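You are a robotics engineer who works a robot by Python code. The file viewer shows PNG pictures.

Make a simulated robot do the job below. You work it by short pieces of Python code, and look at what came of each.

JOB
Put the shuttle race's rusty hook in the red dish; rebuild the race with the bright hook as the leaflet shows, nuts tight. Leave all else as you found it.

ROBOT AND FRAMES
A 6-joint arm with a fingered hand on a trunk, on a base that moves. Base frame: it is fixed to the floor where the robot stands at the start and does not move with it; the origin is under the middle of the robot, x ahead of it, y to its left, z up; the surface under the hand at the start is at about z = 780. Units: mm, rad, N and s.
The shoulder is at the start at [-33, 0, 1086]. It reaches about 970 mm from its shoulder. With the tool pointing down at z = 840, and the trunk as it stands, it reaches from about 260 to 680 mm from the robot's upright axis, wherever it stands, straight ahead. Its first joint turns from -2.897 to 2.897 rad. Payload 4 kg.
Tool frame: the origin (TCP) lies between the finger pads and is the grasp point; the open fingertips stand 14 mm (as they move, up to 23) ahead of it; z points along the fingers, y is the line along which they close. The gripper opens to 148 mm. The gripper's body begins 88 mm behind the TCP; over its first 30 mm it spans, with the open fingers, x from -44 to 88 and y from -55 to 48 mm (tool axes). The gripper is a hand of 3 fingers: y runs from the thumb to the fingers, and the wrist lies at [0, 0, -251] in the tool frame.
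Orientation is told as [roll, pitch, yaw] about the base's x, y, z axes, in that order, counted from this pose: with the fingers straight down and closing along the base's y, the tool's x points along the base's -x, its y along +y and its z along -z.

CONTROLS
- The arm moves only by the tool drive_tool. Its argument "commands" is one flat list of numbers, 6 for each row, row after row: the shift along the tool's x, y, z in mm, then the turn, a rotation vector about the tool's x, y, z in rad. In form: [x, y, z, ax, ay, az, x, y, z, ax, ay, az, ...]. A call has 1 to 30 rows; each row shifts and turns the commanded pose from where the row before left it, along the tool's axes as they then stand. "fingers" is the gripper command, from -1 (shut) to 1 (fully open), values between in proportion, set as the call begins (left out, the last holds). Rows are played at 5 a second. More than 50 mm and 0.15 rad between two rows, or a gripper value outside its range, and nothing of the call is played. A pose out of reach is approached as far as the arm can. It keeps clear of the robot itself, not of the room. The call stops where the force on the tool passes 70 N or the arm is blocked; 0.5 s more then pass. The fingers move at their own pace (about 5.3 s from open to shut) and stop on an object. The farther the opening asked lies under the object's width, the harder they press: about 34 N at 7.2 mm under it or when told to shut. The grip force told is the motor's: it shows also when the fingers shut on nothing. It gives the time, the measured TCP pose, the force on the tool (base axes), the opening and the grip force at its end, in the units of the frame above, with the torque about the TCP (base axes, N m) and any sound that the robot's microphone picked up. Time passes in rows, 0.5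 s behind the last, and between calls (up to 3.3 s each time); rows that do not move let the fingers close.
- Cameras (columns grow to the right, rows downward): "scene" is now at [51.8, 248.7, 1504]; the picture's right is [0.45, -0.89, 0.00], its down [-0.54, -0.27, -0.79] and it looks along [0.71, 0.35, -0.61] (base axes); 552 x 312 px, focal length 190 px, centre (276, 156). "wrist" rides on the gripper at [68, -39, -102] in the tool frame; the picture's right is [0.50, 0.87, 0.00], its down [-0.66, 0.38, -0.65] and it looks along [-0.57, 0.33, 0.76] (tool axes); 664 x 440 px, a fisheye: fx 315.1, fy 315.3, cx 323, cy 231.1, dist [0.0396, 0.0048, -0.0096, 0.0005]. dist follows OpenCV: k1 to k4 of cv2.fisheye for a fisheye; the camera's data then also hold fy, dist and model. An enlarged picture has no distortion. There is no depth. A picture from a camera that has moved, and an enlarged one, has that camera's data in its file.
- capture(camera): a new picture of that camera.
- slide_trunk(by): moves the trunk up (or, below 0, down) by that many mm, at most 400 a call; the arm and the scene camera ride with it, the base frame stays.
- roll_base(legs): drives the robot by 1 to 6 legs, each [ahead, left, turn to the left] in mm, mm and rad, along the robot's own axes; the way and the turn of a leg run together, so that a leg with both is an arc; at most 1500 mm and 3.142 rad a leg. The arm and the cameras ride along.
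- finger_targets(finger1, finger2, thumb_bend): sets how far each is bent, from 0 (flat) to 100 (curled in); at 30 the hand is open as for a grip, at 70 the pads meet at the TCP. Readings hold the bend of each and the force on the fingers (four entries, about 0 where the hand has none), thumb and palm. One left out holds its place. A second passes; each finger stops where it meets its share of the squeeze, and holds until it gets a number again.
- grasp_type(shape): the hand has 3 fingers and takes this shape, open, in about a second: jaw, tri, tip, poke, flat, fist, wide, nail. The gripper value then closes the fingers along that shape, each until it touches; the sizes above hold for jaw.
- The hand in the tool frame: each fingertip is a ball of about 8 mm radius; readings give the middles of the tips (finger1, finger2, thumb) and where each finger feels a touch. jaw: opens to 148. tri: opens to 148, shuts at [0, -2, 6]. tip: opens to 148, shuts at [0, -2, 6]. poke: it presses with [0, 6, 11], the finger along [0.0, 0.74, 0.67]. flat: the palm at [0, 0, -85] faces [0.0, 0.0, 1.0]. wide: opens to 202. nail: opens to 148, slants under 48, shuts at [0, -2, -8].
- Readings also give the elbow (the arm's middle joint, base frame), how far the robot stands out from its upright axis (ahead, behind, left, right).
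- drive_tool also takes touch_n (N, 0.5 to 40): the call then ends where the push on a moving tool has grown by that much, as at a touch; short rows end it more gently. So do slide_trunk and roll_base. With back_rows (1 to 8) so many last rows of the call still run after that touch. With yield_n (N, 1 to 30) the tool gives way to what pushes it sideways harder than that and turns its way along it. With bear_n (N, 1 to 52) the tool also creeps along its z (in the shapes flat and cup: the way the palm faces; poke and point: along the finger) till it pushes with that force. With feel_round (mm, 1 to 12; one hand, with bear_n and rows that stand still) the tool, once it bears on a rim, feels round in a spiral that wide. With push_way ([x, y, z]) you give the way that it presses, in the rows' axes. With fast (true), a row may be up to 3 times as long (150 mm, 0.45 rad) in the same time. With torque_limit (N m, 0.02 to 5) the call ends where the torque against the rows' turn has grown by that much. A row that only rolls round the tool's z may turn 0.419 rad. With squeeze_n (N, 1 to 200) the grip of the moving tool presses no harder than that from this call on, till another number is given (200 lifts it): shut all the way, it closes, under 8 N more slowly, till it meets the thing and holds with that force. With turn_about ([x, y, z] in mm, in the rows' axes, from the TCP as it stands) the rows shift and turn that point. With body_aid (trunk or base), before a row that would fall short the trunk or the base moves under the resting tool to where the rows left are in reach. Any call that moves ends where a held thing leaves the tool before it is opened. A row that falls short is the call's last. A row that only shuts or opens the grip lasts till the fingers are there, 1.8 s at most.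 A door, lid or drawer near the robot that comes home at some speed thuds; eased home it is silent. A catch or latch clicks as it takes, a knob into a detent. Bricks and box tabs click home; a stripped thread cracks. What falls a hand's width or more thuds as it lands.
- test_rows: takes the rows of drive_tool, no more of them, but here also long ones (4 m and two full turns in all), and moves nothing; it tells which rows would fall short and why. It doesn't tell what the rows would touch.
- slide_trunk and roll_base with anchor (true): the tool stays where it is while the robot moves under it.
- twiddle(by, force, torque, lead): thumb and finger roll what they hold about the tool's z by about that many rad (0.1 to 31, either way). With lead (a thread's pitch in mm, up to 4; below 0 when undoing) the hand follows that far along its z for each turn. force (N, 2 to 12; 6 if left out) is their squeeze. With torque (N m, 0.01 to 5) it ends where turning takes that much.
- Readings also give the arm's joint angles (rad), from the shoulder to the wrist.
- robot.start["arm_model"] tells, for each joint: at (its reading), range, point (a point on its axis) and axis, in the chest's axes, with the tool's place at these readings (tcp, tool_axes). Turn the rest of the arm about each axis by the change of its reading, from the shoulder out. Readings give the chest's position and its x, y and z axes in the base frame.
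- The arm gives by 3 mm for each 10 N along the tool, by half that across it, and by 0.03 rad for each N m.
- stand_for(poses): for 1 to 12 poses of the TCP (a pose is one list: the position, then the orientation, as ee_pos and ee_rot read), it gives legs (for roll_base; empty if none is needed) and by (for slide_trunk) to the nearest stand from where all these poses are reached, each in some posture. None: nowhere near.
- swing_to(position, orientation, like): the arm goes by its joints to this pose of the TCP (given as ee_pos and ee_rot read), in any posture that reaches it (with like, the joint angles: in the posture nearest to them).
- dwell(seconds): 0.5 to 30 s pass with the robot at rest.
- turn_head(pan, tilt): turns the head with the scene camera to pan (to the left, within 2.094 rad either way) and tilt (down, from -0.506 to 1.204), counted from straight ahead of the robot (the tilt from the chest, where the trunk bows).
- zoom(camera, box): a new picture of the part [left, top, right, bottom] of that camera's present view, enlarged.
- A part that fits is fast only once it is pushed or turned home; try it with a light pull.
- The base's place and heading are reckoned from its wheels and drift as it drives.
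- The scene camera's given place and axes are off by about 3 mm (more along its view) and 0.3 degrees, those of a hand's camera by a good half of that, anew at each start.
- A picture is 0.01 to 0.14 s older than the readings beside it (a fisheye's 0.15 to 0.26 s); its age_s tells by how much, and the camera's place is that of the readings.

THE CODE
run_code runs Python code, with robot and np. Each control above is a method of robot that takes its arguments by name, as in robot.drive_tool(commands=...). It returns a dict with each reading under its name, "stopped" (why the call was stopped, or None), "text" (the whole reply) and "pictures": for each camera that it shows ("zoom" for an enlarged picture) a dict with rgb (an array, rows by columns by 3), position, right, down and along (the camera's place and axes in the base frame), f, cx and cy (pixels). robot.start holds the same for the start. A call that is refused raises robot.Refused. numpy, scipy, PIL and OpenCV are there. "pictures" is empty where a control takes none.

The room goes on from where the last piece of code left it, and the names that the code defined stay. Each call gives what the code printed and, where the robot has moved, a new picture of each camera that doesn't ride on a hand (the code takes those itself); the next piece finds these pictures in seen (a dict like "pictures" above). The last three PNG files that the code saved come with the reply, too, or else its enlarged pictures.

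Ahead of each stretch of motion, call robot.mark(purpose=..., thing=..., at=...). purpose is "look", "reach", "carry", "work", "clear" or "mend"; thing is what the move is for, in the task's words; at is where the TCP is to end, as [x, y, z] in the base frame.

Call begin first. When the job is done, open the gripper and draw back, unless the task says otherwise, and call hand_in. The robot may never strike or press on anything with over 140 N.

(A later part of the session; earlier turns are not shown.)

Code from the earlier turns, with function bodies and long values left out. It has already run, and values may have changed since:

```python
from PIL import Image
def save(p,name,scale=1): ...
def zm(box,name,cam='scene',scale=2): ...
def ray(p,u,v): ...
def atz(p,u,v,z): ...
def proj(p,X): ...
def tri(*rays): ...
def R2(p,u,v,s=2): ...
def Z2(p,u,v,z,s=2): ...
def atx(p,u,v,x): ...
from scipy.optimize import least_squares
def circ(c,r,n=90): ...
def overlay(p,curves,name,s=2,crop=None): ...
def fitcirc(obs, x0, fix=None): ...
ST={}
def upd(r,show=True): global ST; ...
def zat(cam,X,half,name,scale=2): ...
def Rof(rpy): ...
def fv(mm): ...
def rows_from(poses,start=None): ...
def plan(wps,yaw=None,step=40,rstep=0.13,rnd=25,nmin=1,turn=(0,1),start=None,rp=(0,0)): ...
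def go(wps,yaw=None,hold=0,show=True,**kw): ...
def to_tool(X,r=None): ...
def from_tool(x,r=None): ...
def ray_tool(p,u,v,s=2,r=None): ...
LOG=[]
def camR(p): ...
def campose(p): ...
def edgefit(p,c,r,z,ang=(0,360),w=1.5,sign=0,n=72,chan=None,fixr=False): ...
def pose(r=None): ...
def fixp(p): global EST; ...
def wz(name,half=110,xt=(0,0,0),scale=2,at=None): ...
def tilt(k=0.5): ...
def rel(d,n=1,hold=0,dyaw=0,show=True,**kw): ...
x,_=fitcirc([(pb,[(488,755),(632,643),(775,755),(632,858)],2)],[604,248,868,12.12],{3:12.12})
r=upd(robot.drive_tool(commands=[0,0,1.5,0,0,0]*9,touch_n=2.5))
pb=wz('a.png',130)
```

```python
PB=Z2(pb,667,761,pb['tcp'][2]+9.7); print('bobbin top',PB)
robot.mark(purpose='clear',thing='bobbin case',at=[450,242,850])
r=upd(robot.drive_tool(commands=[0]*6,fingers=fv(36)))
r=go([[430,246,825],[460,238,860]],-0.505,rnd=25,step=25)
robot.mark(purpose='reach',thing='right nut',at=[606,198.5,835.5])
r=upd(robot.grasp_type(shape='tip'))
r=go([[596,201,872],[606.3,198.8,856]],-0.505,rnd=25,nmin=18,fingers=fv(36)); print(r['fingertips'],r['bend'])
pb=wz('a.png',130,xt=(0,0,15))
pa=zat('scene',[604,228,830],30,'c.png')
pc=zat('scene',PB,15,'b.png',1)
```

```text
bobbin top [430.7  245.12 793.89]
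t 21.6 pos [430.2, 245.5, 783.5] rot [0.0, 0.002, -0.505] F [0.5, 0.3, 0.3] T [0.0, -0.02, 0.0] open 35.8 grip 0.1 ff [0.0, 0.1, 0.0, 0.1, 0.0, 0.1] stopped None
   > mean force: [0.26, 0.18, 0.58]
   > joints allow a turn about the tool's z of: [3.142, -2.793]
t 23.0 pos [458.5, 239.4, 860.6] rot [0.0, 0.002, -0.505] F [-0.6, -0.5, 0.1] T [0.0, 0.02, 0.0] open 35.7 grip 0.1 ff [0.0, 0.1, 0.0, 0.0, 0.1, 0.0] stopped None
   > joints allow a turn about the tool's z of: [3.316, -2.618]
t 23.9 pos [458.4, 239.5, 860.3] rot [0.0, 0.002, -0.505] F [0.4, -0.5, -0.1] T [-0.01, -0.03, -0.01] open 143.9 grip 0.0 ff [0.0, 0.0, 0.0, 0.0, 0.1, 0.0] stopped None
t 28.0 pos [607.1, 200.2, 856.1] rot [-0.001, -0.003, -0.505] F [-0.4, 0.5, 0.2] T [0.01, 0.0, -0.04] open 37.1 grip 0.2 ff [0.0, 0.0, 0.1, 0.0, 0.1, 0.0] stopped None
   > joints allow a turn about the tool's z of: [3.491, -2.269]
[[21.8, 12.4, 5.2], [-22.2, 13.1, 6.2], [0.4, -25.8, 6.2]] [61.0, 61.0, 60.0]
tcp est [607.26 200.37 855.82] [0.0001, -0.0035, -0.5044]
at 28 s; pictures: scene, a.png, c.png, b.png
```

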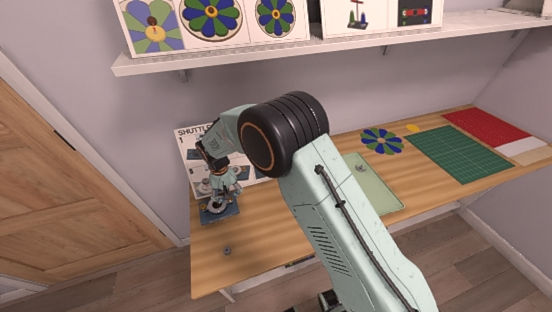

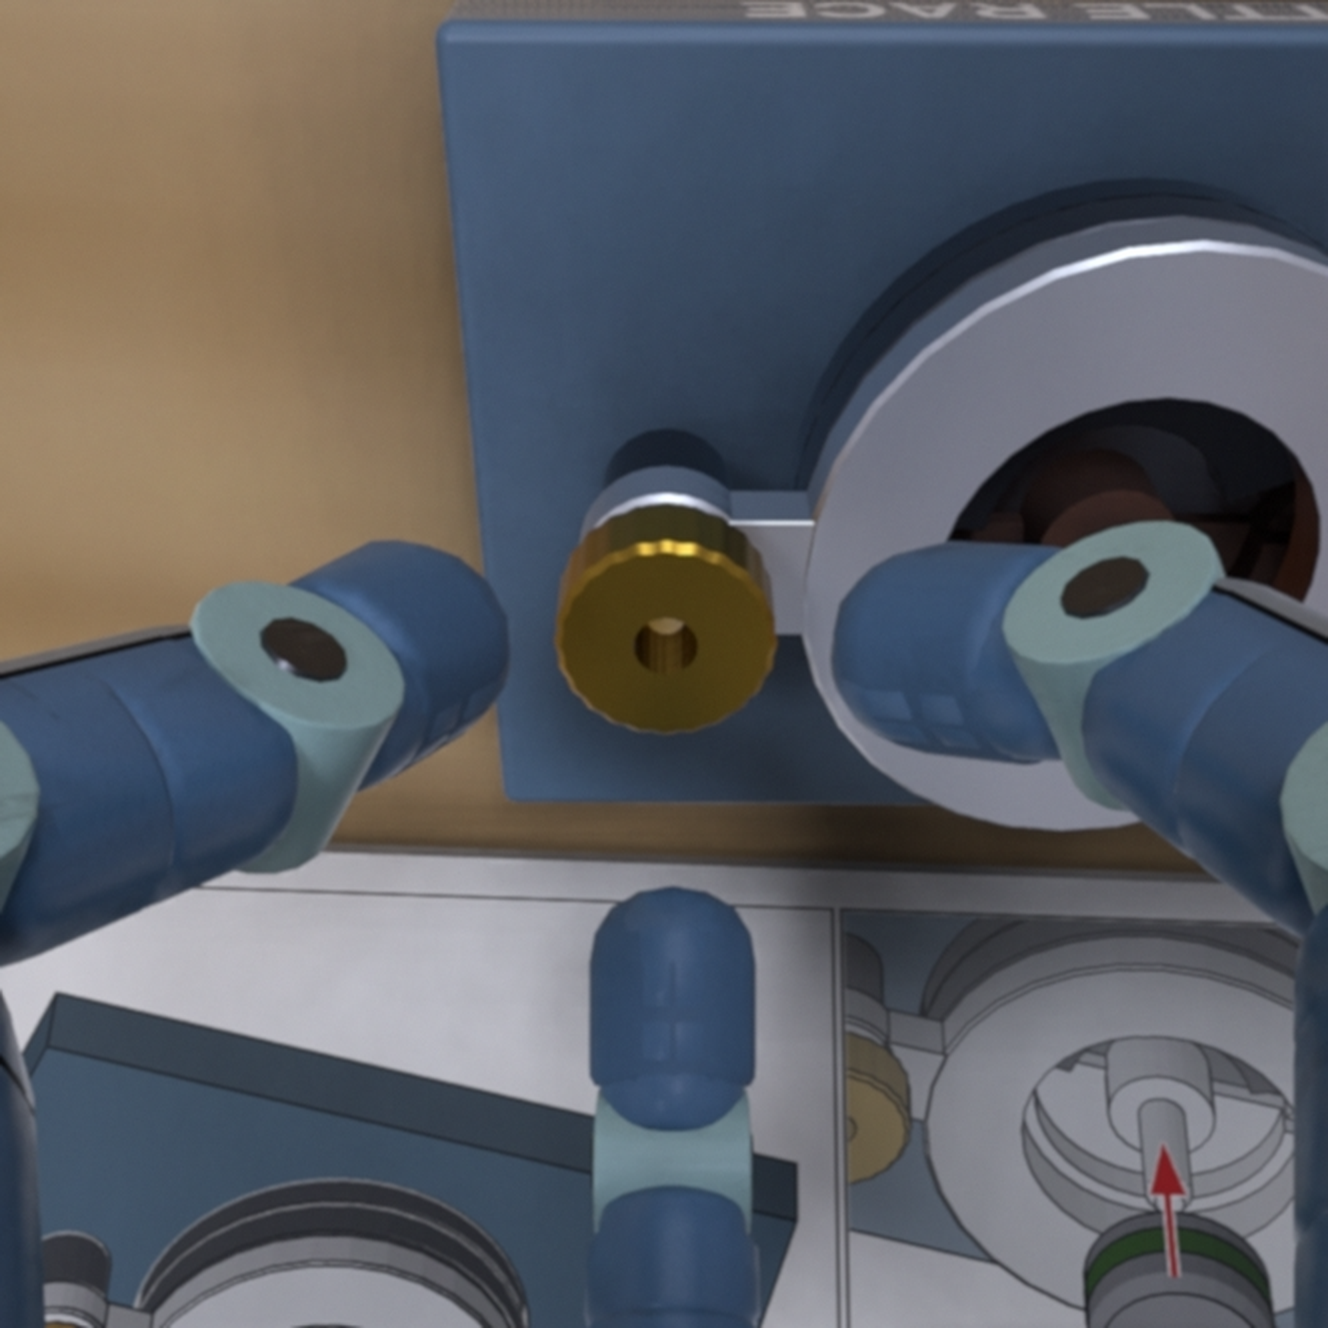

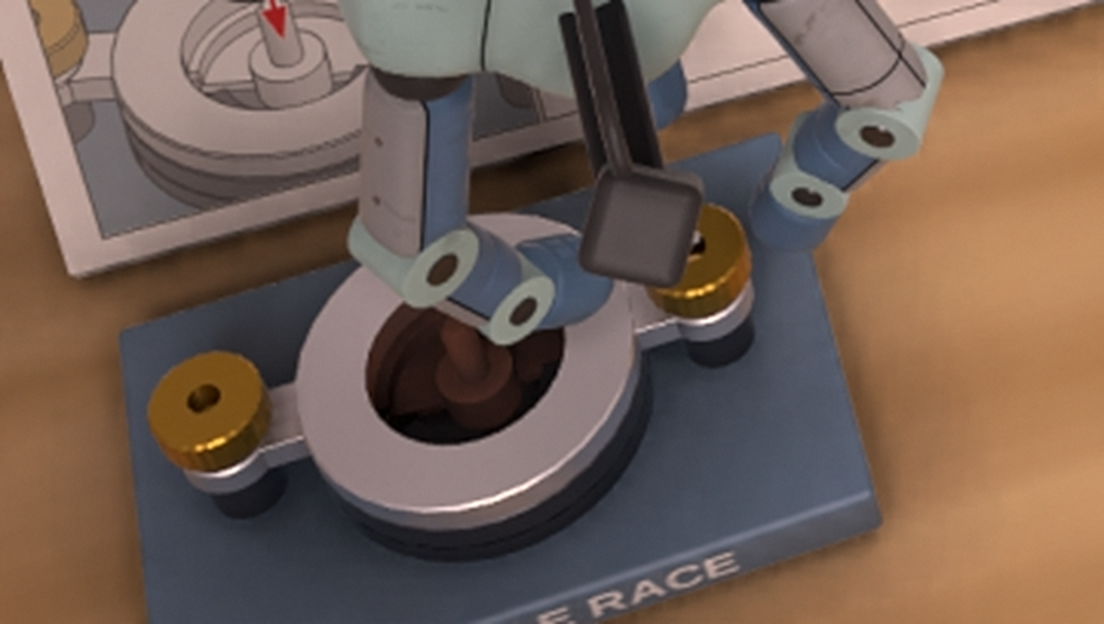

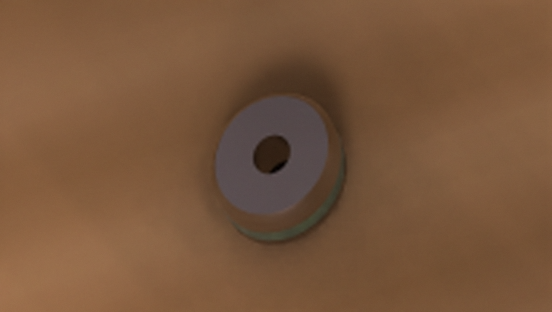

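```python
c,e,q=edgefit(pb,[606,250.3],21.2,818.8,ang=(115,245),sign=1,w=2); print(c,e)
print(fitcirc([(pb,q,1)],[606,250,818,21.2],{3:21.2}))
for z in (831,832,833,834): print(z,Z2(pb,666,644,z),fitcirc([(pb,[(564,642),(666,553),(769,642),(666,731)],2)],[606,199,z,11],{2:z}),fitcirc([(pb,[(635,644),(666,617),(697,644),(666,672)],2)],[606,199,z,3],{2:z}))
print('neck',Z2(pb,770,523,818.8),Z2(pb,790,635,818.8))
N=Z2(pb,666,644,833)[:2]
overlay(pb,[circ([*N,833],11),circ([*N,832],11.7),circ([*N,824],11.7),circ([*N,818.8],9.5),circ([*N,811.5],9.7),circ([*N,796.5],7.5),circ([*N,828],2)],'a.png',s=5,crop=(1250,1000,2150,1900))
pNR0=pb
```

```text
[604.68 250.66  21.06] 0.02
(array([605.16, 250.99, 817.94,  21.2 ]), 0.03)
831 [606.13 199.65 831.  ] (array([606.41, 199.71, 831.  ,  10.84]), 0.02) (array([606.24, 199.65, 831.  ,   3.32]), 0.04)
832 [605.52 199.64 832.  ] (array([605.8 , 199.7 , 832.  ,  10.76]), 0.02) (array([605.63, 199.64, 832.  ,   3.29]), 0.04)
833 [604.9  199.63 833.  ] (array([605.18, 199.69, 833.  ,  10.67]), 0.02) (array([605.01, 199.64, 833.  ,   3.26]), 0.04)
834 [604.29 199.63 834.  ] (array([604.57, 199.68, 834.  ,  10.59]), 0.02) (array([604.4 , 199.63, 834.  ,   3.24]), 0.04)
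neck [598.19 210.76 818.8 ] [612.12 214.   818.8 ]
at 28 s; pictures: a.png
```

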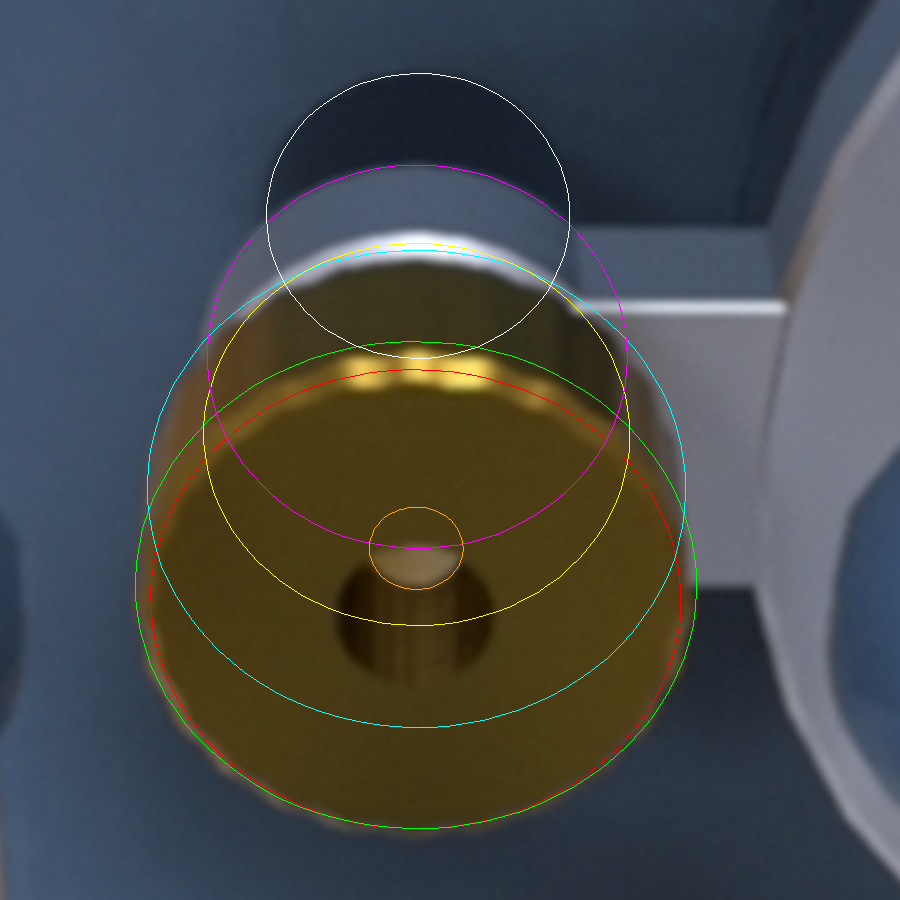

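```python
r=go([[605.8,199.8,834.5]],-0.505,step=10,rp=tilt())
r=upd(robot.drive_tool(commands=[0]*18,fingers=-1,squeeze_n=8)); print(r['fingertips'])
pb=wz('a.png',90,xt=(0,0,5))
```

```text
t 29.0 pos [605.1, 197.1, 836.8] rot [-0.001, -0.003, -0.505] F [-0.2, -0.8, -0.8] T [-0.04, 0.0, -0.03] open 37.1 grip 0.2 ff [0.0, 0.0, 0.1, 0.0, 0.0, 0.0] stopped None
   > joints allow a turn about the tool's z of: [3.491, -2.269]
t 30.8 pos [605.0, 197.1, 836.7] rot [-0.001, -0.003, -0.505] F [-0.3, 0.0, 0.2] T [-0.02, -0.01, 0.02] open 18.6 grip 5.8 ff [5.2, 4.3, 0.1, 0.0, 5.1, 0.0] stopped None
   > mean force: [-0.01, -0.29, 0.2]
   > touch: [[12.3, 7.1, 7.5], [-8.1, 3.9, 5.8], [1.1, -11.1, 5.4]]
   > joints allow a turn about the tool's z of: [3.491, -2.269]
[[16.2, 9.9, 5.3], [-12.6, 6.9, 6.3], [-0.5, -16.0, 5.7]]
tcp est [605.97 197.56 835.91] [0.0011, -0.0054, -0.5021]
at 31 s; pictures: scene, a.png
```

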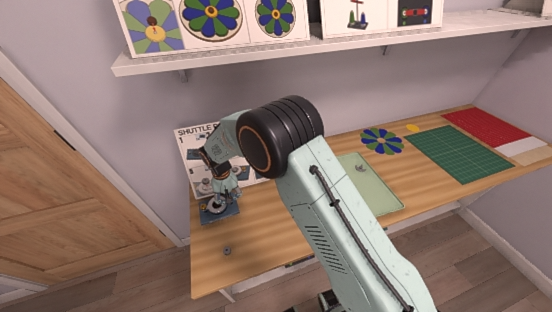

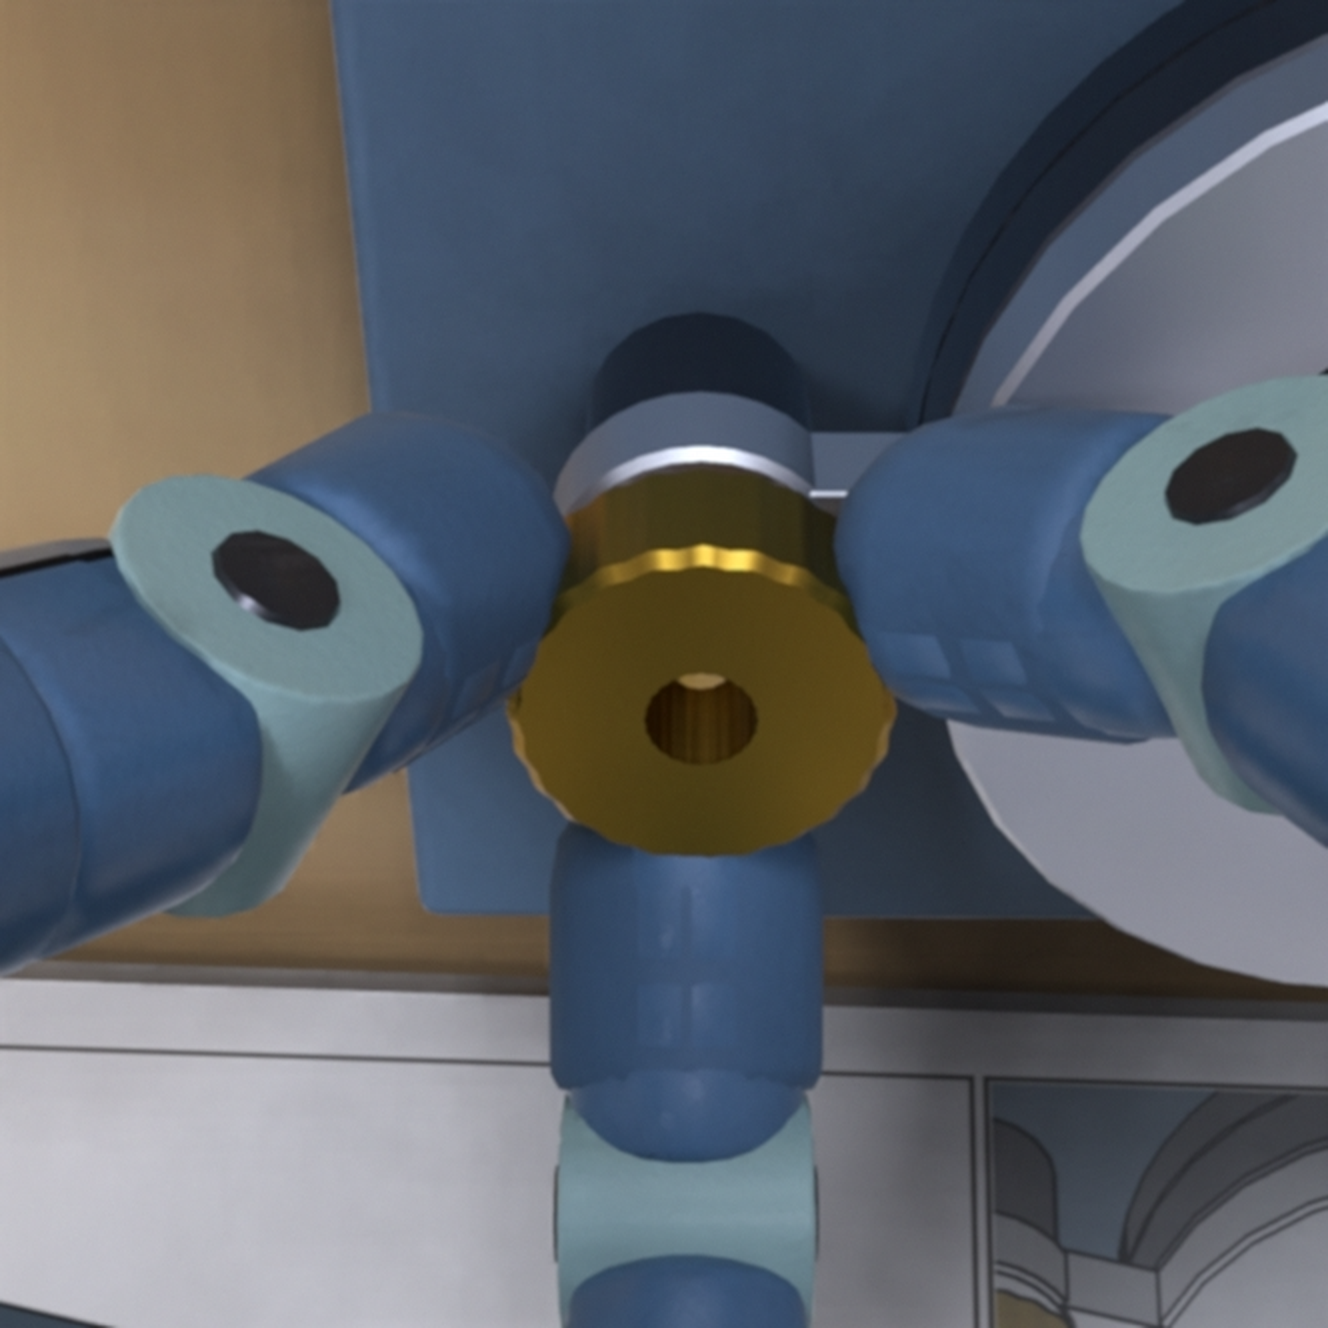

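```python
def tipcentre(r=None):
    T=np.array((r or ST)['fingertips']); s=least_squares(lambda x:np.hypot(T[:,0]-x[0],T[:,1]-x[1])-x[2],[0,0,15]); return s.x
print(tipcentre(),from_tool([*tipcentre()[:2],6])-pb['tcp'])
x,e=fitcirc([(pb,[(518,715),(701,567),(884,715),(701,855)],2)],[606,199,832,10.78],{3:10.78}); print(x,e,to_tool(x[:3]))
# depth from known features: post foot, ear edge, plate back corner
for z in (830,831,832,833,834):
    dz=z-831.7
    print(z,'hole',Z2(pb,701,719,z),'post',Z2(pb,699,313,795.5+dz),'ear',Z2(pb,700,391,810.5+dz),'plate corner',Z2(pb,422,913,795.5+dz))
print('ref hole',Z2(pNR0,666,644,831.7),'post',Z2(pNR0,667,429,795.5),'ear',Z2(pNR0,667,466,810.5),'plate corner',Z2(pNR0,505,799,795.5))
```

```text
[ 2.64  0.31 16.61] [-2.14  1.53 -6.01]
[605.11 198.33 834.44  10.78] 0.09 [1.13 0.27 1.46]
830 hole [608.49 198.46 830.  ] post [599.41 198.25 793.8 ] ear [597.44 198.19 808.8 ] plate corner [658.19 175.04 793.8 ]
831 hole [607.73 198.43 831.  ] post [598.91 198.23 794.8 ] ear [596.89 198.17 809.8 ] plate corner [657.28 175.18 794.8 ]
832 hole [606.97 198.4  832.  ] post [598.4  198.21 795.8 ] ear [596.35 198.15 810.8 ] plate corner [656.36 175.33 795.8 ]
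833 hole [606.21 198.38 833.  ] post [597.9  198.19 796.8 ] ear [595.8  198.13 811.8 ] plate corner [655.45 175.47 796.8 ]
834 hole [605.46 198.35 834.  ] post [597.4  198.18 797.8 ] ear [595.25 198.11 812.8 ] plate corner [654.54 175.61 797.8 ]
ref hole [605.7  199.64 831.7 ] post [597.82 199.51 795.5 ] ear [595.69 199.51 810.5 ] plate corner [654.82 176.65 795.5 ]
at 31 s; pictures: none, as the robot has not moved
```

```python
robot.mark(purpose='work',thing='right nut',at=[605.5,198.5,835])
r=upd(robot.drive_tool(commands=[1.2,0.3,0,0,0,0, 0,0,0,0,0,-0.04, 0,0,0,0,0,-0.04],fingers=-1,squeeze_n=15)); print(r['fingertips'])
for i in range(3):
    r=upd(robot.drive_tool(commands=[0,0,0,0,0,-0.1]))
print(r['fingertips'])
pb=wz('a.png',90,xt=(0,0,5))
```

```text
t 31.7 pos [606.4, 198.2, 834.8] rot [0.0, -0.004, -0.434] F [2.4, -3.2, 0.4] T [-0.04, 0.0, -0.04] open 17.9 grip 15.1 ff [11.7, 12.6, 0.1, 0.0, 13.8, 0.0] stopped None
   > touch: [[10.3, 5.4, 4.7], [-8.2, 4.5, 4.7], [1.8, -12.4, 6.5]]
   > joints allow a turn about the tool's z of: [3.665, -2.269]
[[14.0, 10.2, 4.8], [-12.7, 5.7, 5.1], [-0.5, -16.0, 5.7]]
t 32.2 pos [606.4, 198.4, 834.8] rot [0.001, -0.008, -0.33] F [2.4, -1.8, 0.1] T [-0.02, 0.0, -0.02] open 17.9 grip 14.6 ff [12.4, 13.3, 0.0, 0.0, 13.3, 0.0] stopped None
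   > touch: [[10.7, 6.2, 5.4], [-8.1, 3.8, 5.5], [0.8, -12.4, 5.7]]
   > joints allow a turn about the tool's z of: [3.665, -2.094]
t 32.7 pos [606.4, 198.5, 834.8] rot [0.001, -0.003, -0.225] F [3.8, -1.3, 0.1] T [-0.03, -0.02, -0.03] open 18.0 grip 14.8 ff [12.8, 13.4, 0.1, 0.0, 13.4, 0.0] stopped None
   > touch: [[11.3, 6.3, 5.2], [-7.9, 3.8, 5.1], [0.6, -11.3, 5.5]]
   > joints allow a turn about the tool's z of: [3.84, -2.094]
t 33.3 pos [605.4, 198.9, 835.6] rot [-0.001, -0.005, -0.131] F [2.8, -1.1, -0.8] T [-0.04, -0.04, -0.04] open 18.0 grip 15.3 ff [13.4, 12.8, 0.0, 0.1, 14.0, 0.0] stopped None
   > touch: [[11.0, 5.9, 4.9], [-8.2, 4.0, 5.1], [-0.1, -11.9, 6.0]]
   > joints allow a turn about the tool's z of: [4.014, -1.92]
[[15.5, 8.4, 4.8], [-11.6, 6.7, 4.9], [-0.5, -16.0, 5.7]]
tcp est [605.93 198.98 835.11] [-0.0011, -0.0052, -0.1309]
at 33 s; pictures: scene, a.png
```

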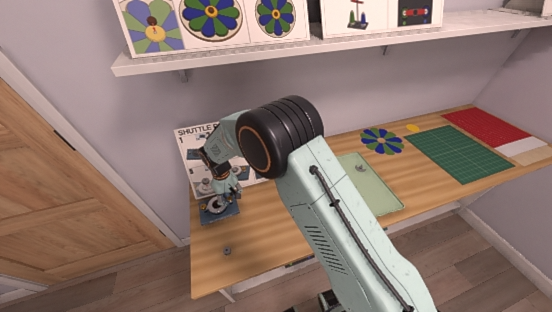

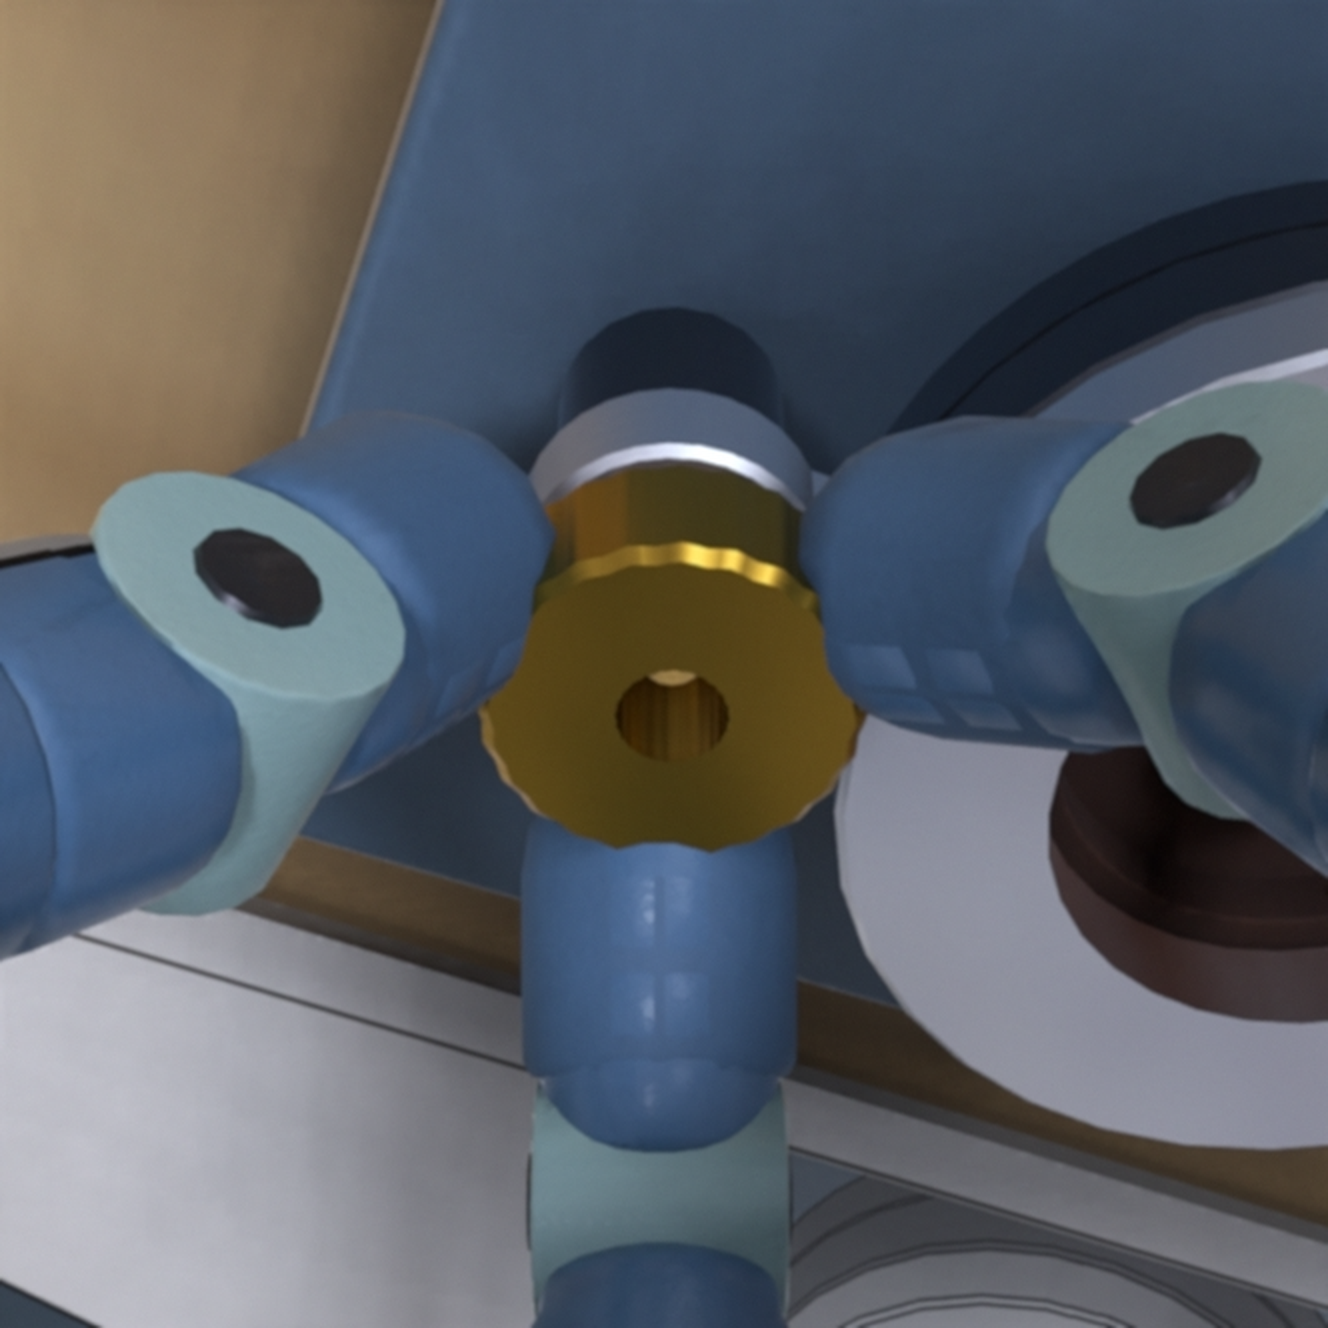

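```python
pS_before=zat('scene',[604,228,830],30,'c.png')
r=upd(robot.twiddle(by=-6.28,force=6,lead=-1.5)); print(r['fingertips'],r['joint angles'])
pb=wz('a.png',90,xt=(0,0,5))
pa=zat('scene',[604,228,830],30,'c.png')
```

```text
t 60.4 pos [603.0, 198.1, 837.1] rot [0.004, -0.006, -0.134] F [0.0, -0.4, -0.7] T [-0.02, 0.01, 0.02] open 27.5 grip 0.1 ff [0.0, 0.1, 0.0, 0.0, 0.1, 0.1] stopped None
   > mean force: [-0.05, 0.05, -0.1]
   > fingers rolled: -6.283
   > strokes: 4
[[17.8, 11.8, 4.3], [-19.7, 11.1, 5.4], [0.3, -21.5, 5.7]] [-0.398, 0.679, 0.0, 1.55, -0.089, 0.761, -0.983]
tcp est [603.46 198.16 836.41] [0.0037, -0.0026, -0.133]
at 60 s; pictures: scene, a.png, c.png
```

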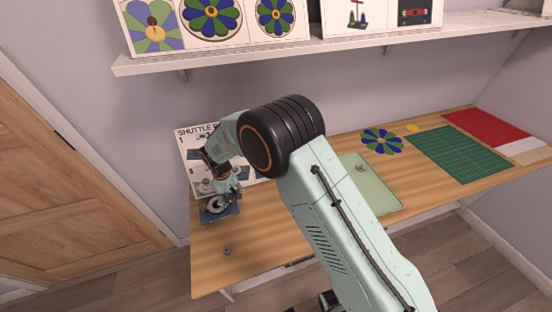

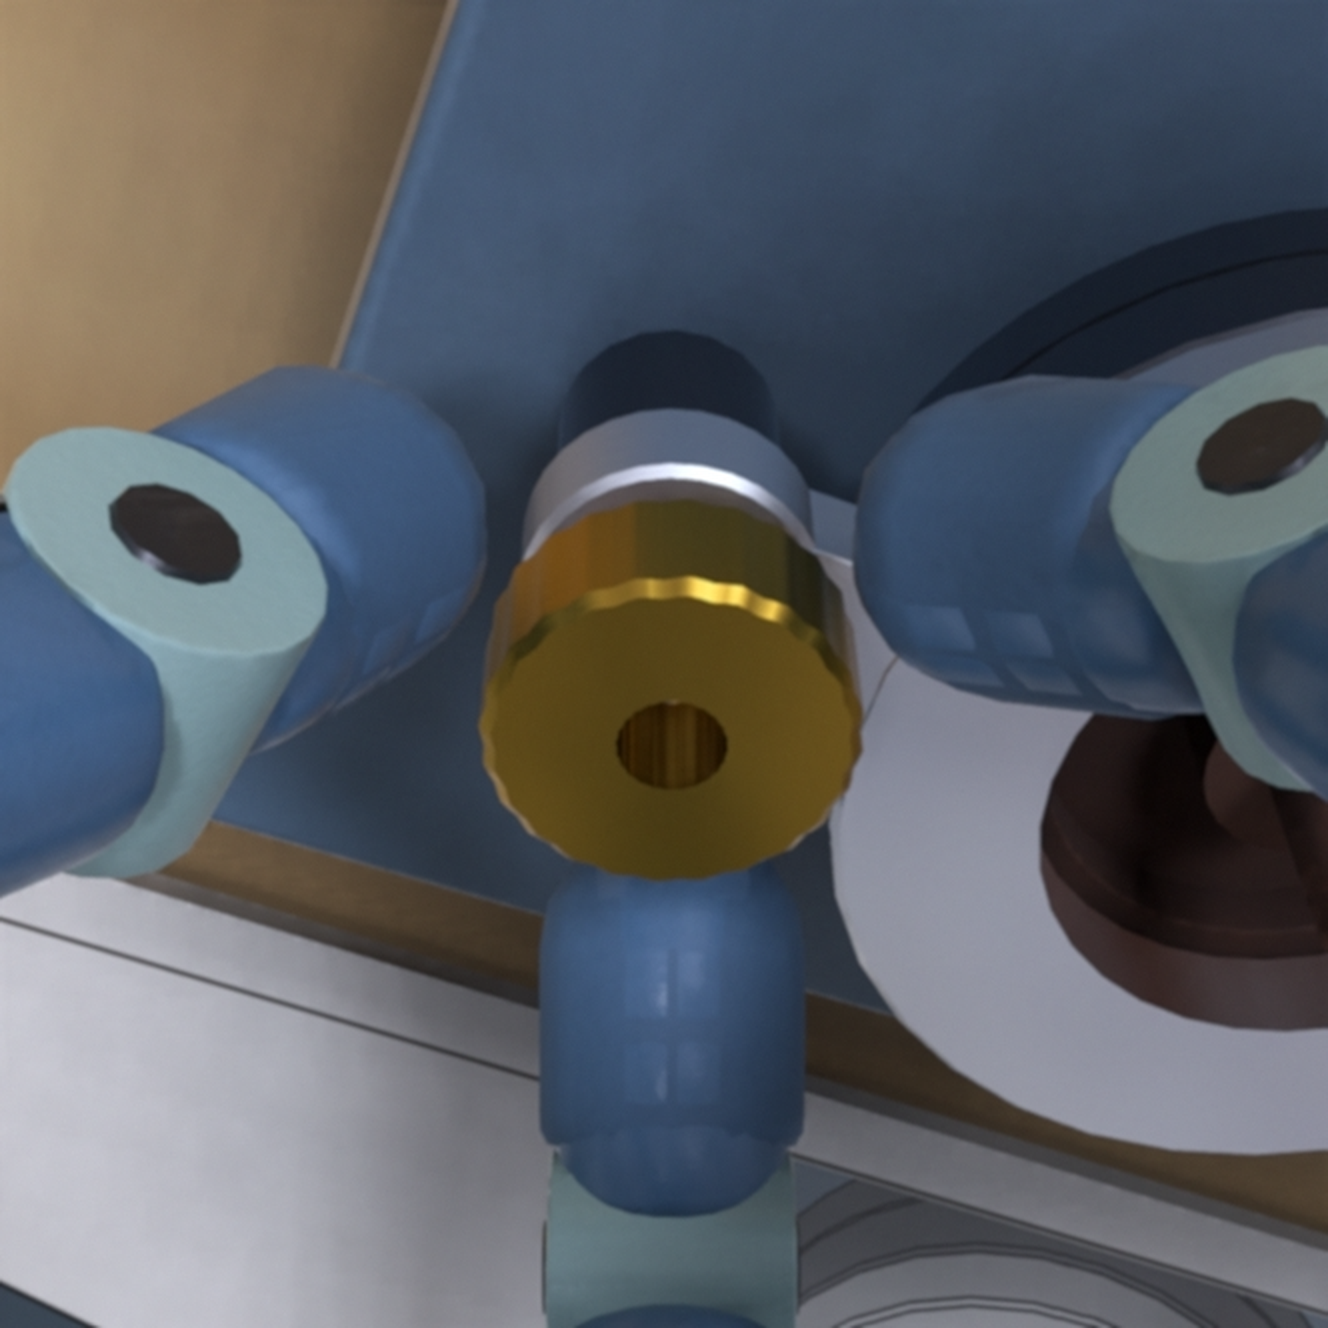

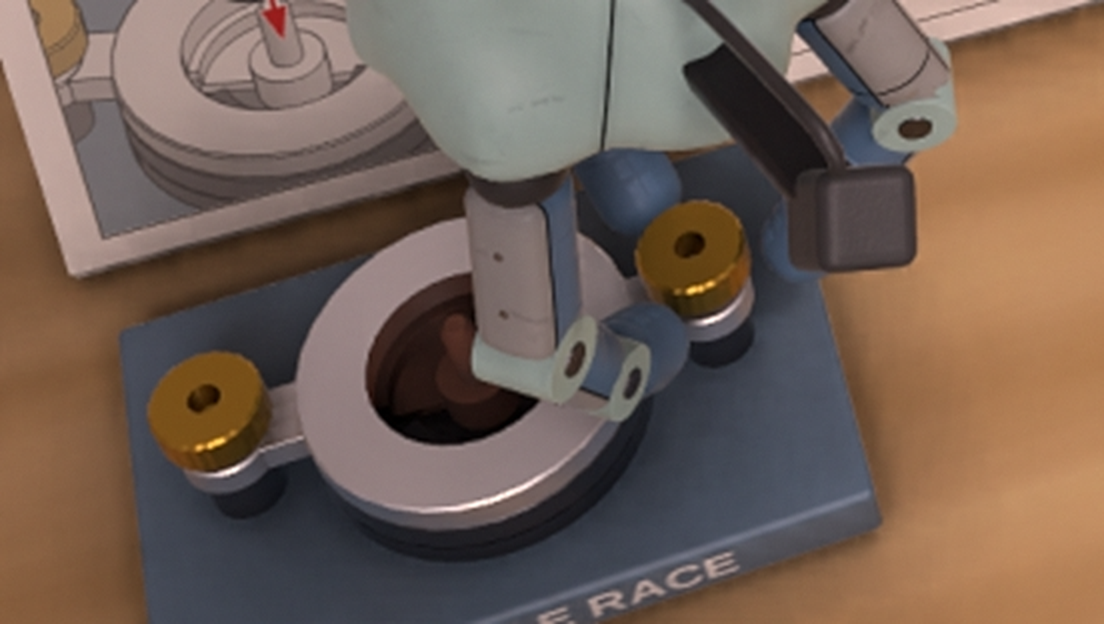

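```python
def axis_z(p,u,v,xy,s=2):
    o,d=R2(p,u,v,s); t=np.dot(np.array(xy)-o[:2],d[:2])/np.dot(d[:2],d[:2]); return o+t*d
def nut_h(p,post,ear,hole,z0=797):
    a=Z2(p,*post,z0); b=Z2(p,*ear,z0+15); d=(a-p['position'])[:2]; d/=np.linalg.norm(d)
    A=a[:2]+7.88*d; B=b[:2]+10*d
    return A,B,axis_z(p,*hole,B)[2]-z0
print(nut_h(LOG[-3][1],(699,313),(700,391),(701,719)))
print(nut_h(LOG[-2][1],(672,308),(672,388),(672,716)))
print(nut_h(pb,(669,331),(669,409),(672,745)))
A=np.hstack([pS_before['rgb'][80:200,290:410],pa['rgb'][80:200,290:410]]); Image.fromarray(A.astype('uint8')).resize((1440,720),Image.LANCZOS).save('a.png')
print(proj(pa,[[605,197,836],[605,197,837]])*6)
```

```text
(array([605.67, 198.47]), array([605.68, 198.49]), np.float64(36.69607676077544))
(array([605.39, 199.17]), array([605.49, 199.21]), np.float64(36.47811209088661))
(array([605.59, 199.5 ]), array([605.5 , 199.41]), np.float64(37.71388458463093))
[[2072.67  749.82]
 [2070.23  742.31]]
at 60 s; pictures: a.png
```

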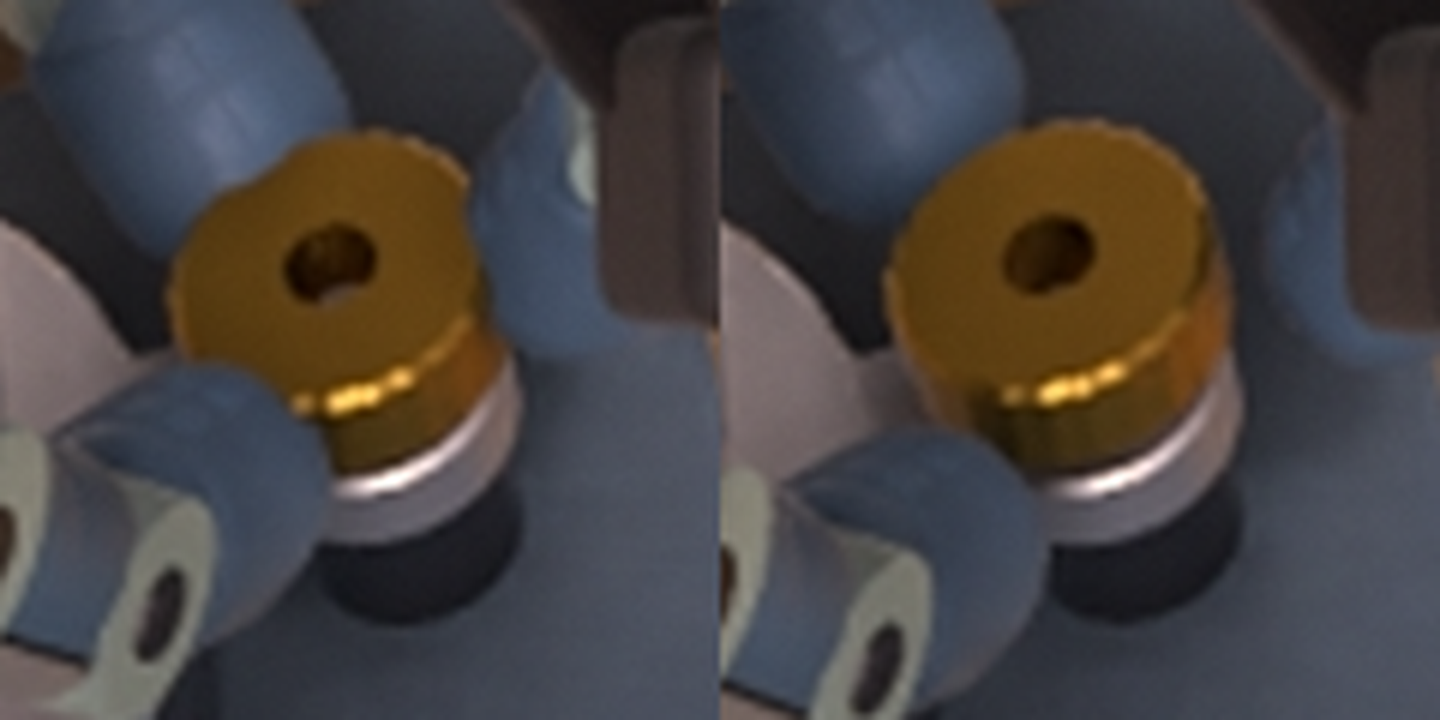

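```python
def rewind(to_j6,d=(0,0,0),op=31,show=True):
    a=to_j6-ST['joint angles'][6]; n=int(np.ceil(abs(a)/0.415)); p,R=pose(); dt=R.T@np.array(d,float)
    rows=[0.]*6 if ST['grasp_force']>1 else []
    if np.linalg.norm(dt)>0: rows+=[*map(float,dt),0,0,float(np.sign(a)*0.14)]; a-=np.sign(a)*0.14; n=int(np.ceil(abs(a)/0.415))
    rows+=[0,0,0,0,0,float(a/n)]*n
    return upd(robot.drive_tool(commands=rows,fingers=fv(op)),show)
def stroke(a,pitch=1.0,extra=0,sq=7,hold=2,show=True,**kw):
    n=int(np.ceil(abs(a)/0.415)); dz=a/(2*np.pi)*pitch+extra
    rows=[0.]*6 if ST['grasp_force']<1 else []
    rows+=[0,0,float(dz/n),0,0,float(a/n)]*n+[0.]*6*hold
    return upd(robot.drive_tool(commands=rows,fingers=-1,squeeze_n=sq,**kw),show)
r=rewind(2.68,d=(1.9,1.1,-0.2)); print(r['joint angles'])
pb=wz('a.png',90,xt=(0,0,5),scale=1)
try:
    r=stroke(-5.38,extra=-0.8); print(r['joint angles'],tipcentre())
except robot.Refused as e: print(e)
pb=wz('b.png',90,xt=(0,0,5))
pa=zat('scene',[604,228,830],30,'c.png')
```

```text
t 62.8 pos [604.3, 199.4, 835.5] rot [-0.003, -0.004, 2.482] F [-0.4, 0.7, 0.8] T [0.01, -0.01, -0.02] open 31.1 grip 0.1 ff [0.0, 0.0, 0.1, 0.0, 0.1, 0.1] stopped None
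   > joints allow a turn about the tool's z of: [0.349, -5.585]
[-0.396, 0.684, 0.0, 1.538, -0.084, 0.77, 2.681]
tcp est [604.65 199.49 835.87] [-0.0029, -0.0022, 2.4826]
t 67.0 pos [604.5, 199.7, 836.0] rot [0.001, 0.0, 1.586] F [-0.8, -2.8, 0.4] T [0.0, -0.01, 0.02] open 18.0 grip 7.3 ff [6.9, 6.3, 0.1, 0.1, 5.2, 0.0] stopped None
   > mean force: [-0.39, -2.81, -0.07]
   > touch: [[9.4, 6.4, 5.5], [-9.4, 6.5, 5.6], [0.2, -10.0, 4.6]]
   > joints allow a turn about the tool's z of: [5.585, -0.175]
[-0.398, 0.686, 0.0, 1.532, -0.087, 0.777, -2.702] [ 0.39  1.3  17.61]
tcp est [604.69 199.1  836.83] [0.0012, -0.0002, 1.5863]
at 67 s; pictures: scene, a.png, b.png, c.png
```

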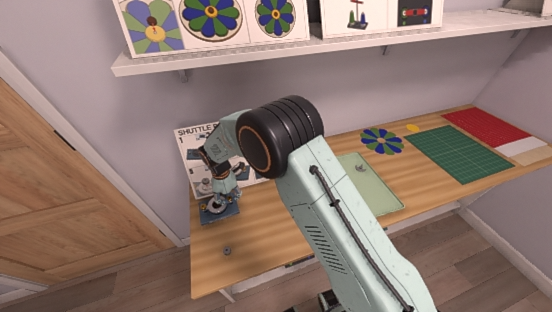

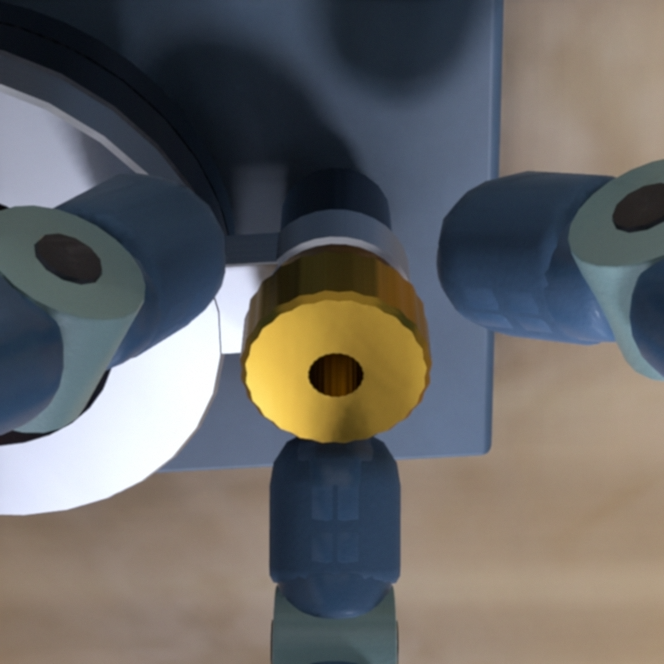

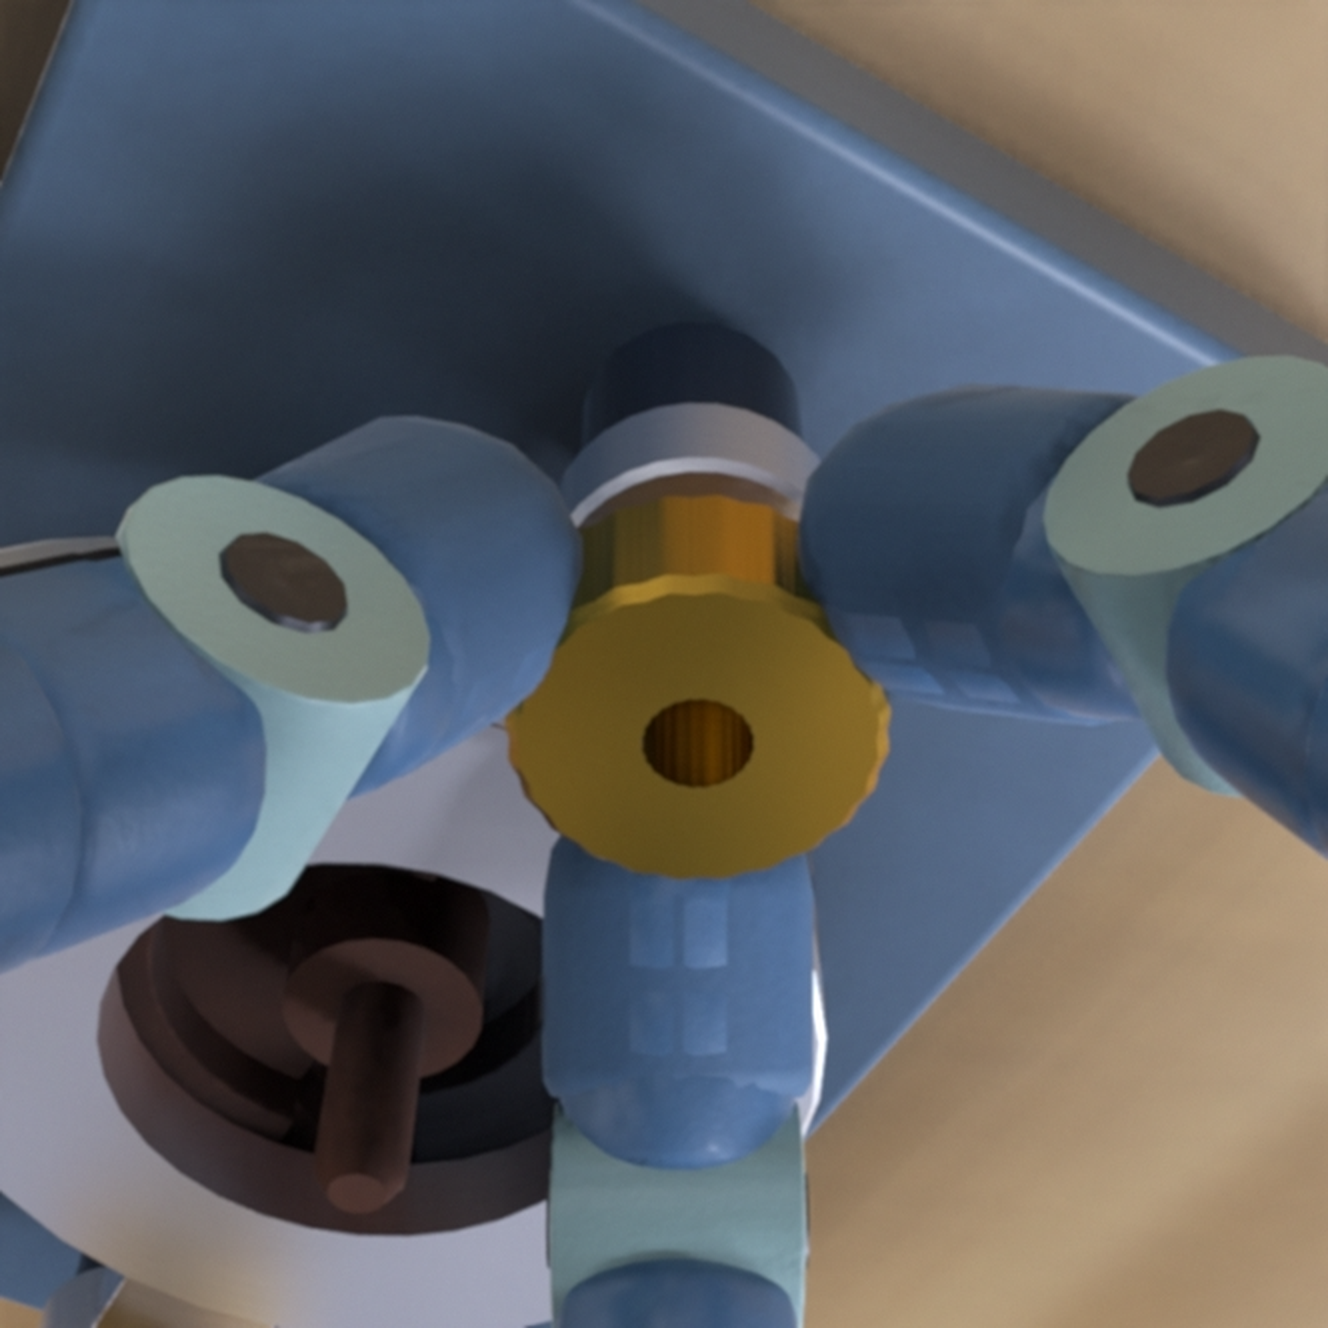

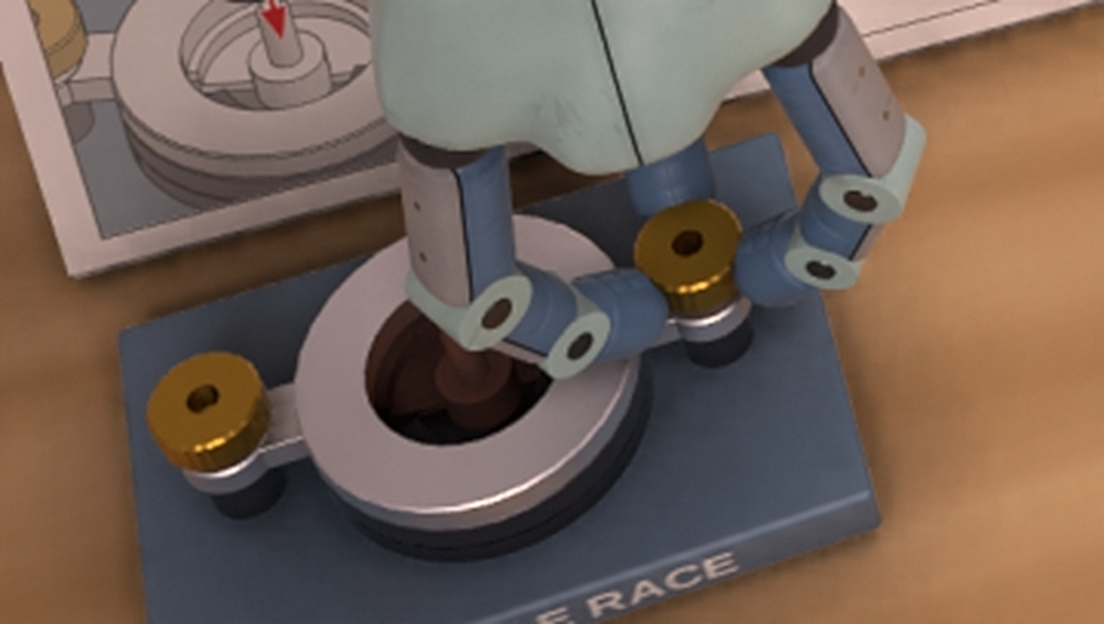

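```python
print(nut_h(pb,(693,322),(697,403),(698,743)))
print(nut_h(LOG[-2][1],(672,338),(672,418),(671,749)))
r=rel([0,-0.3,1.5],hold=2)
pb=wz('b.png',90,xt=(0,0,5))
```

```text
(array([602.49, 199.82]), array([602.23, 199.94]), np.float64(38.28204751462192))
(array([601.97, 199.43]), array([601.94, 199.45]), np.float64(37.18732999862823))
t 67.7 pos [605.4, 198.6, 837.0] rot [0.002, -0.002, 1.582] F [0.1, -1.7, -4.2] T [0.02, 0.02, -0.02] open 18.0 grip 7.3 ff [6.8, 6.4, 0.0, 0.0, 5.1, 0.1] stopped None
   > mean force: [-0.66, -1.72, -3.52]
   > touch: [[10.0, 7.1, 5.7], [-10.3, 6.6, 6.0], [0.7, -10.3, 6.2]]
   > joints allow a turn about the tool's z of: [5.585, -0.175]
tcp est [605.16 198.95 837.22] [0.0024, -0.0006, 1.5823]
at 68 s; pictures: scene, b.png
```

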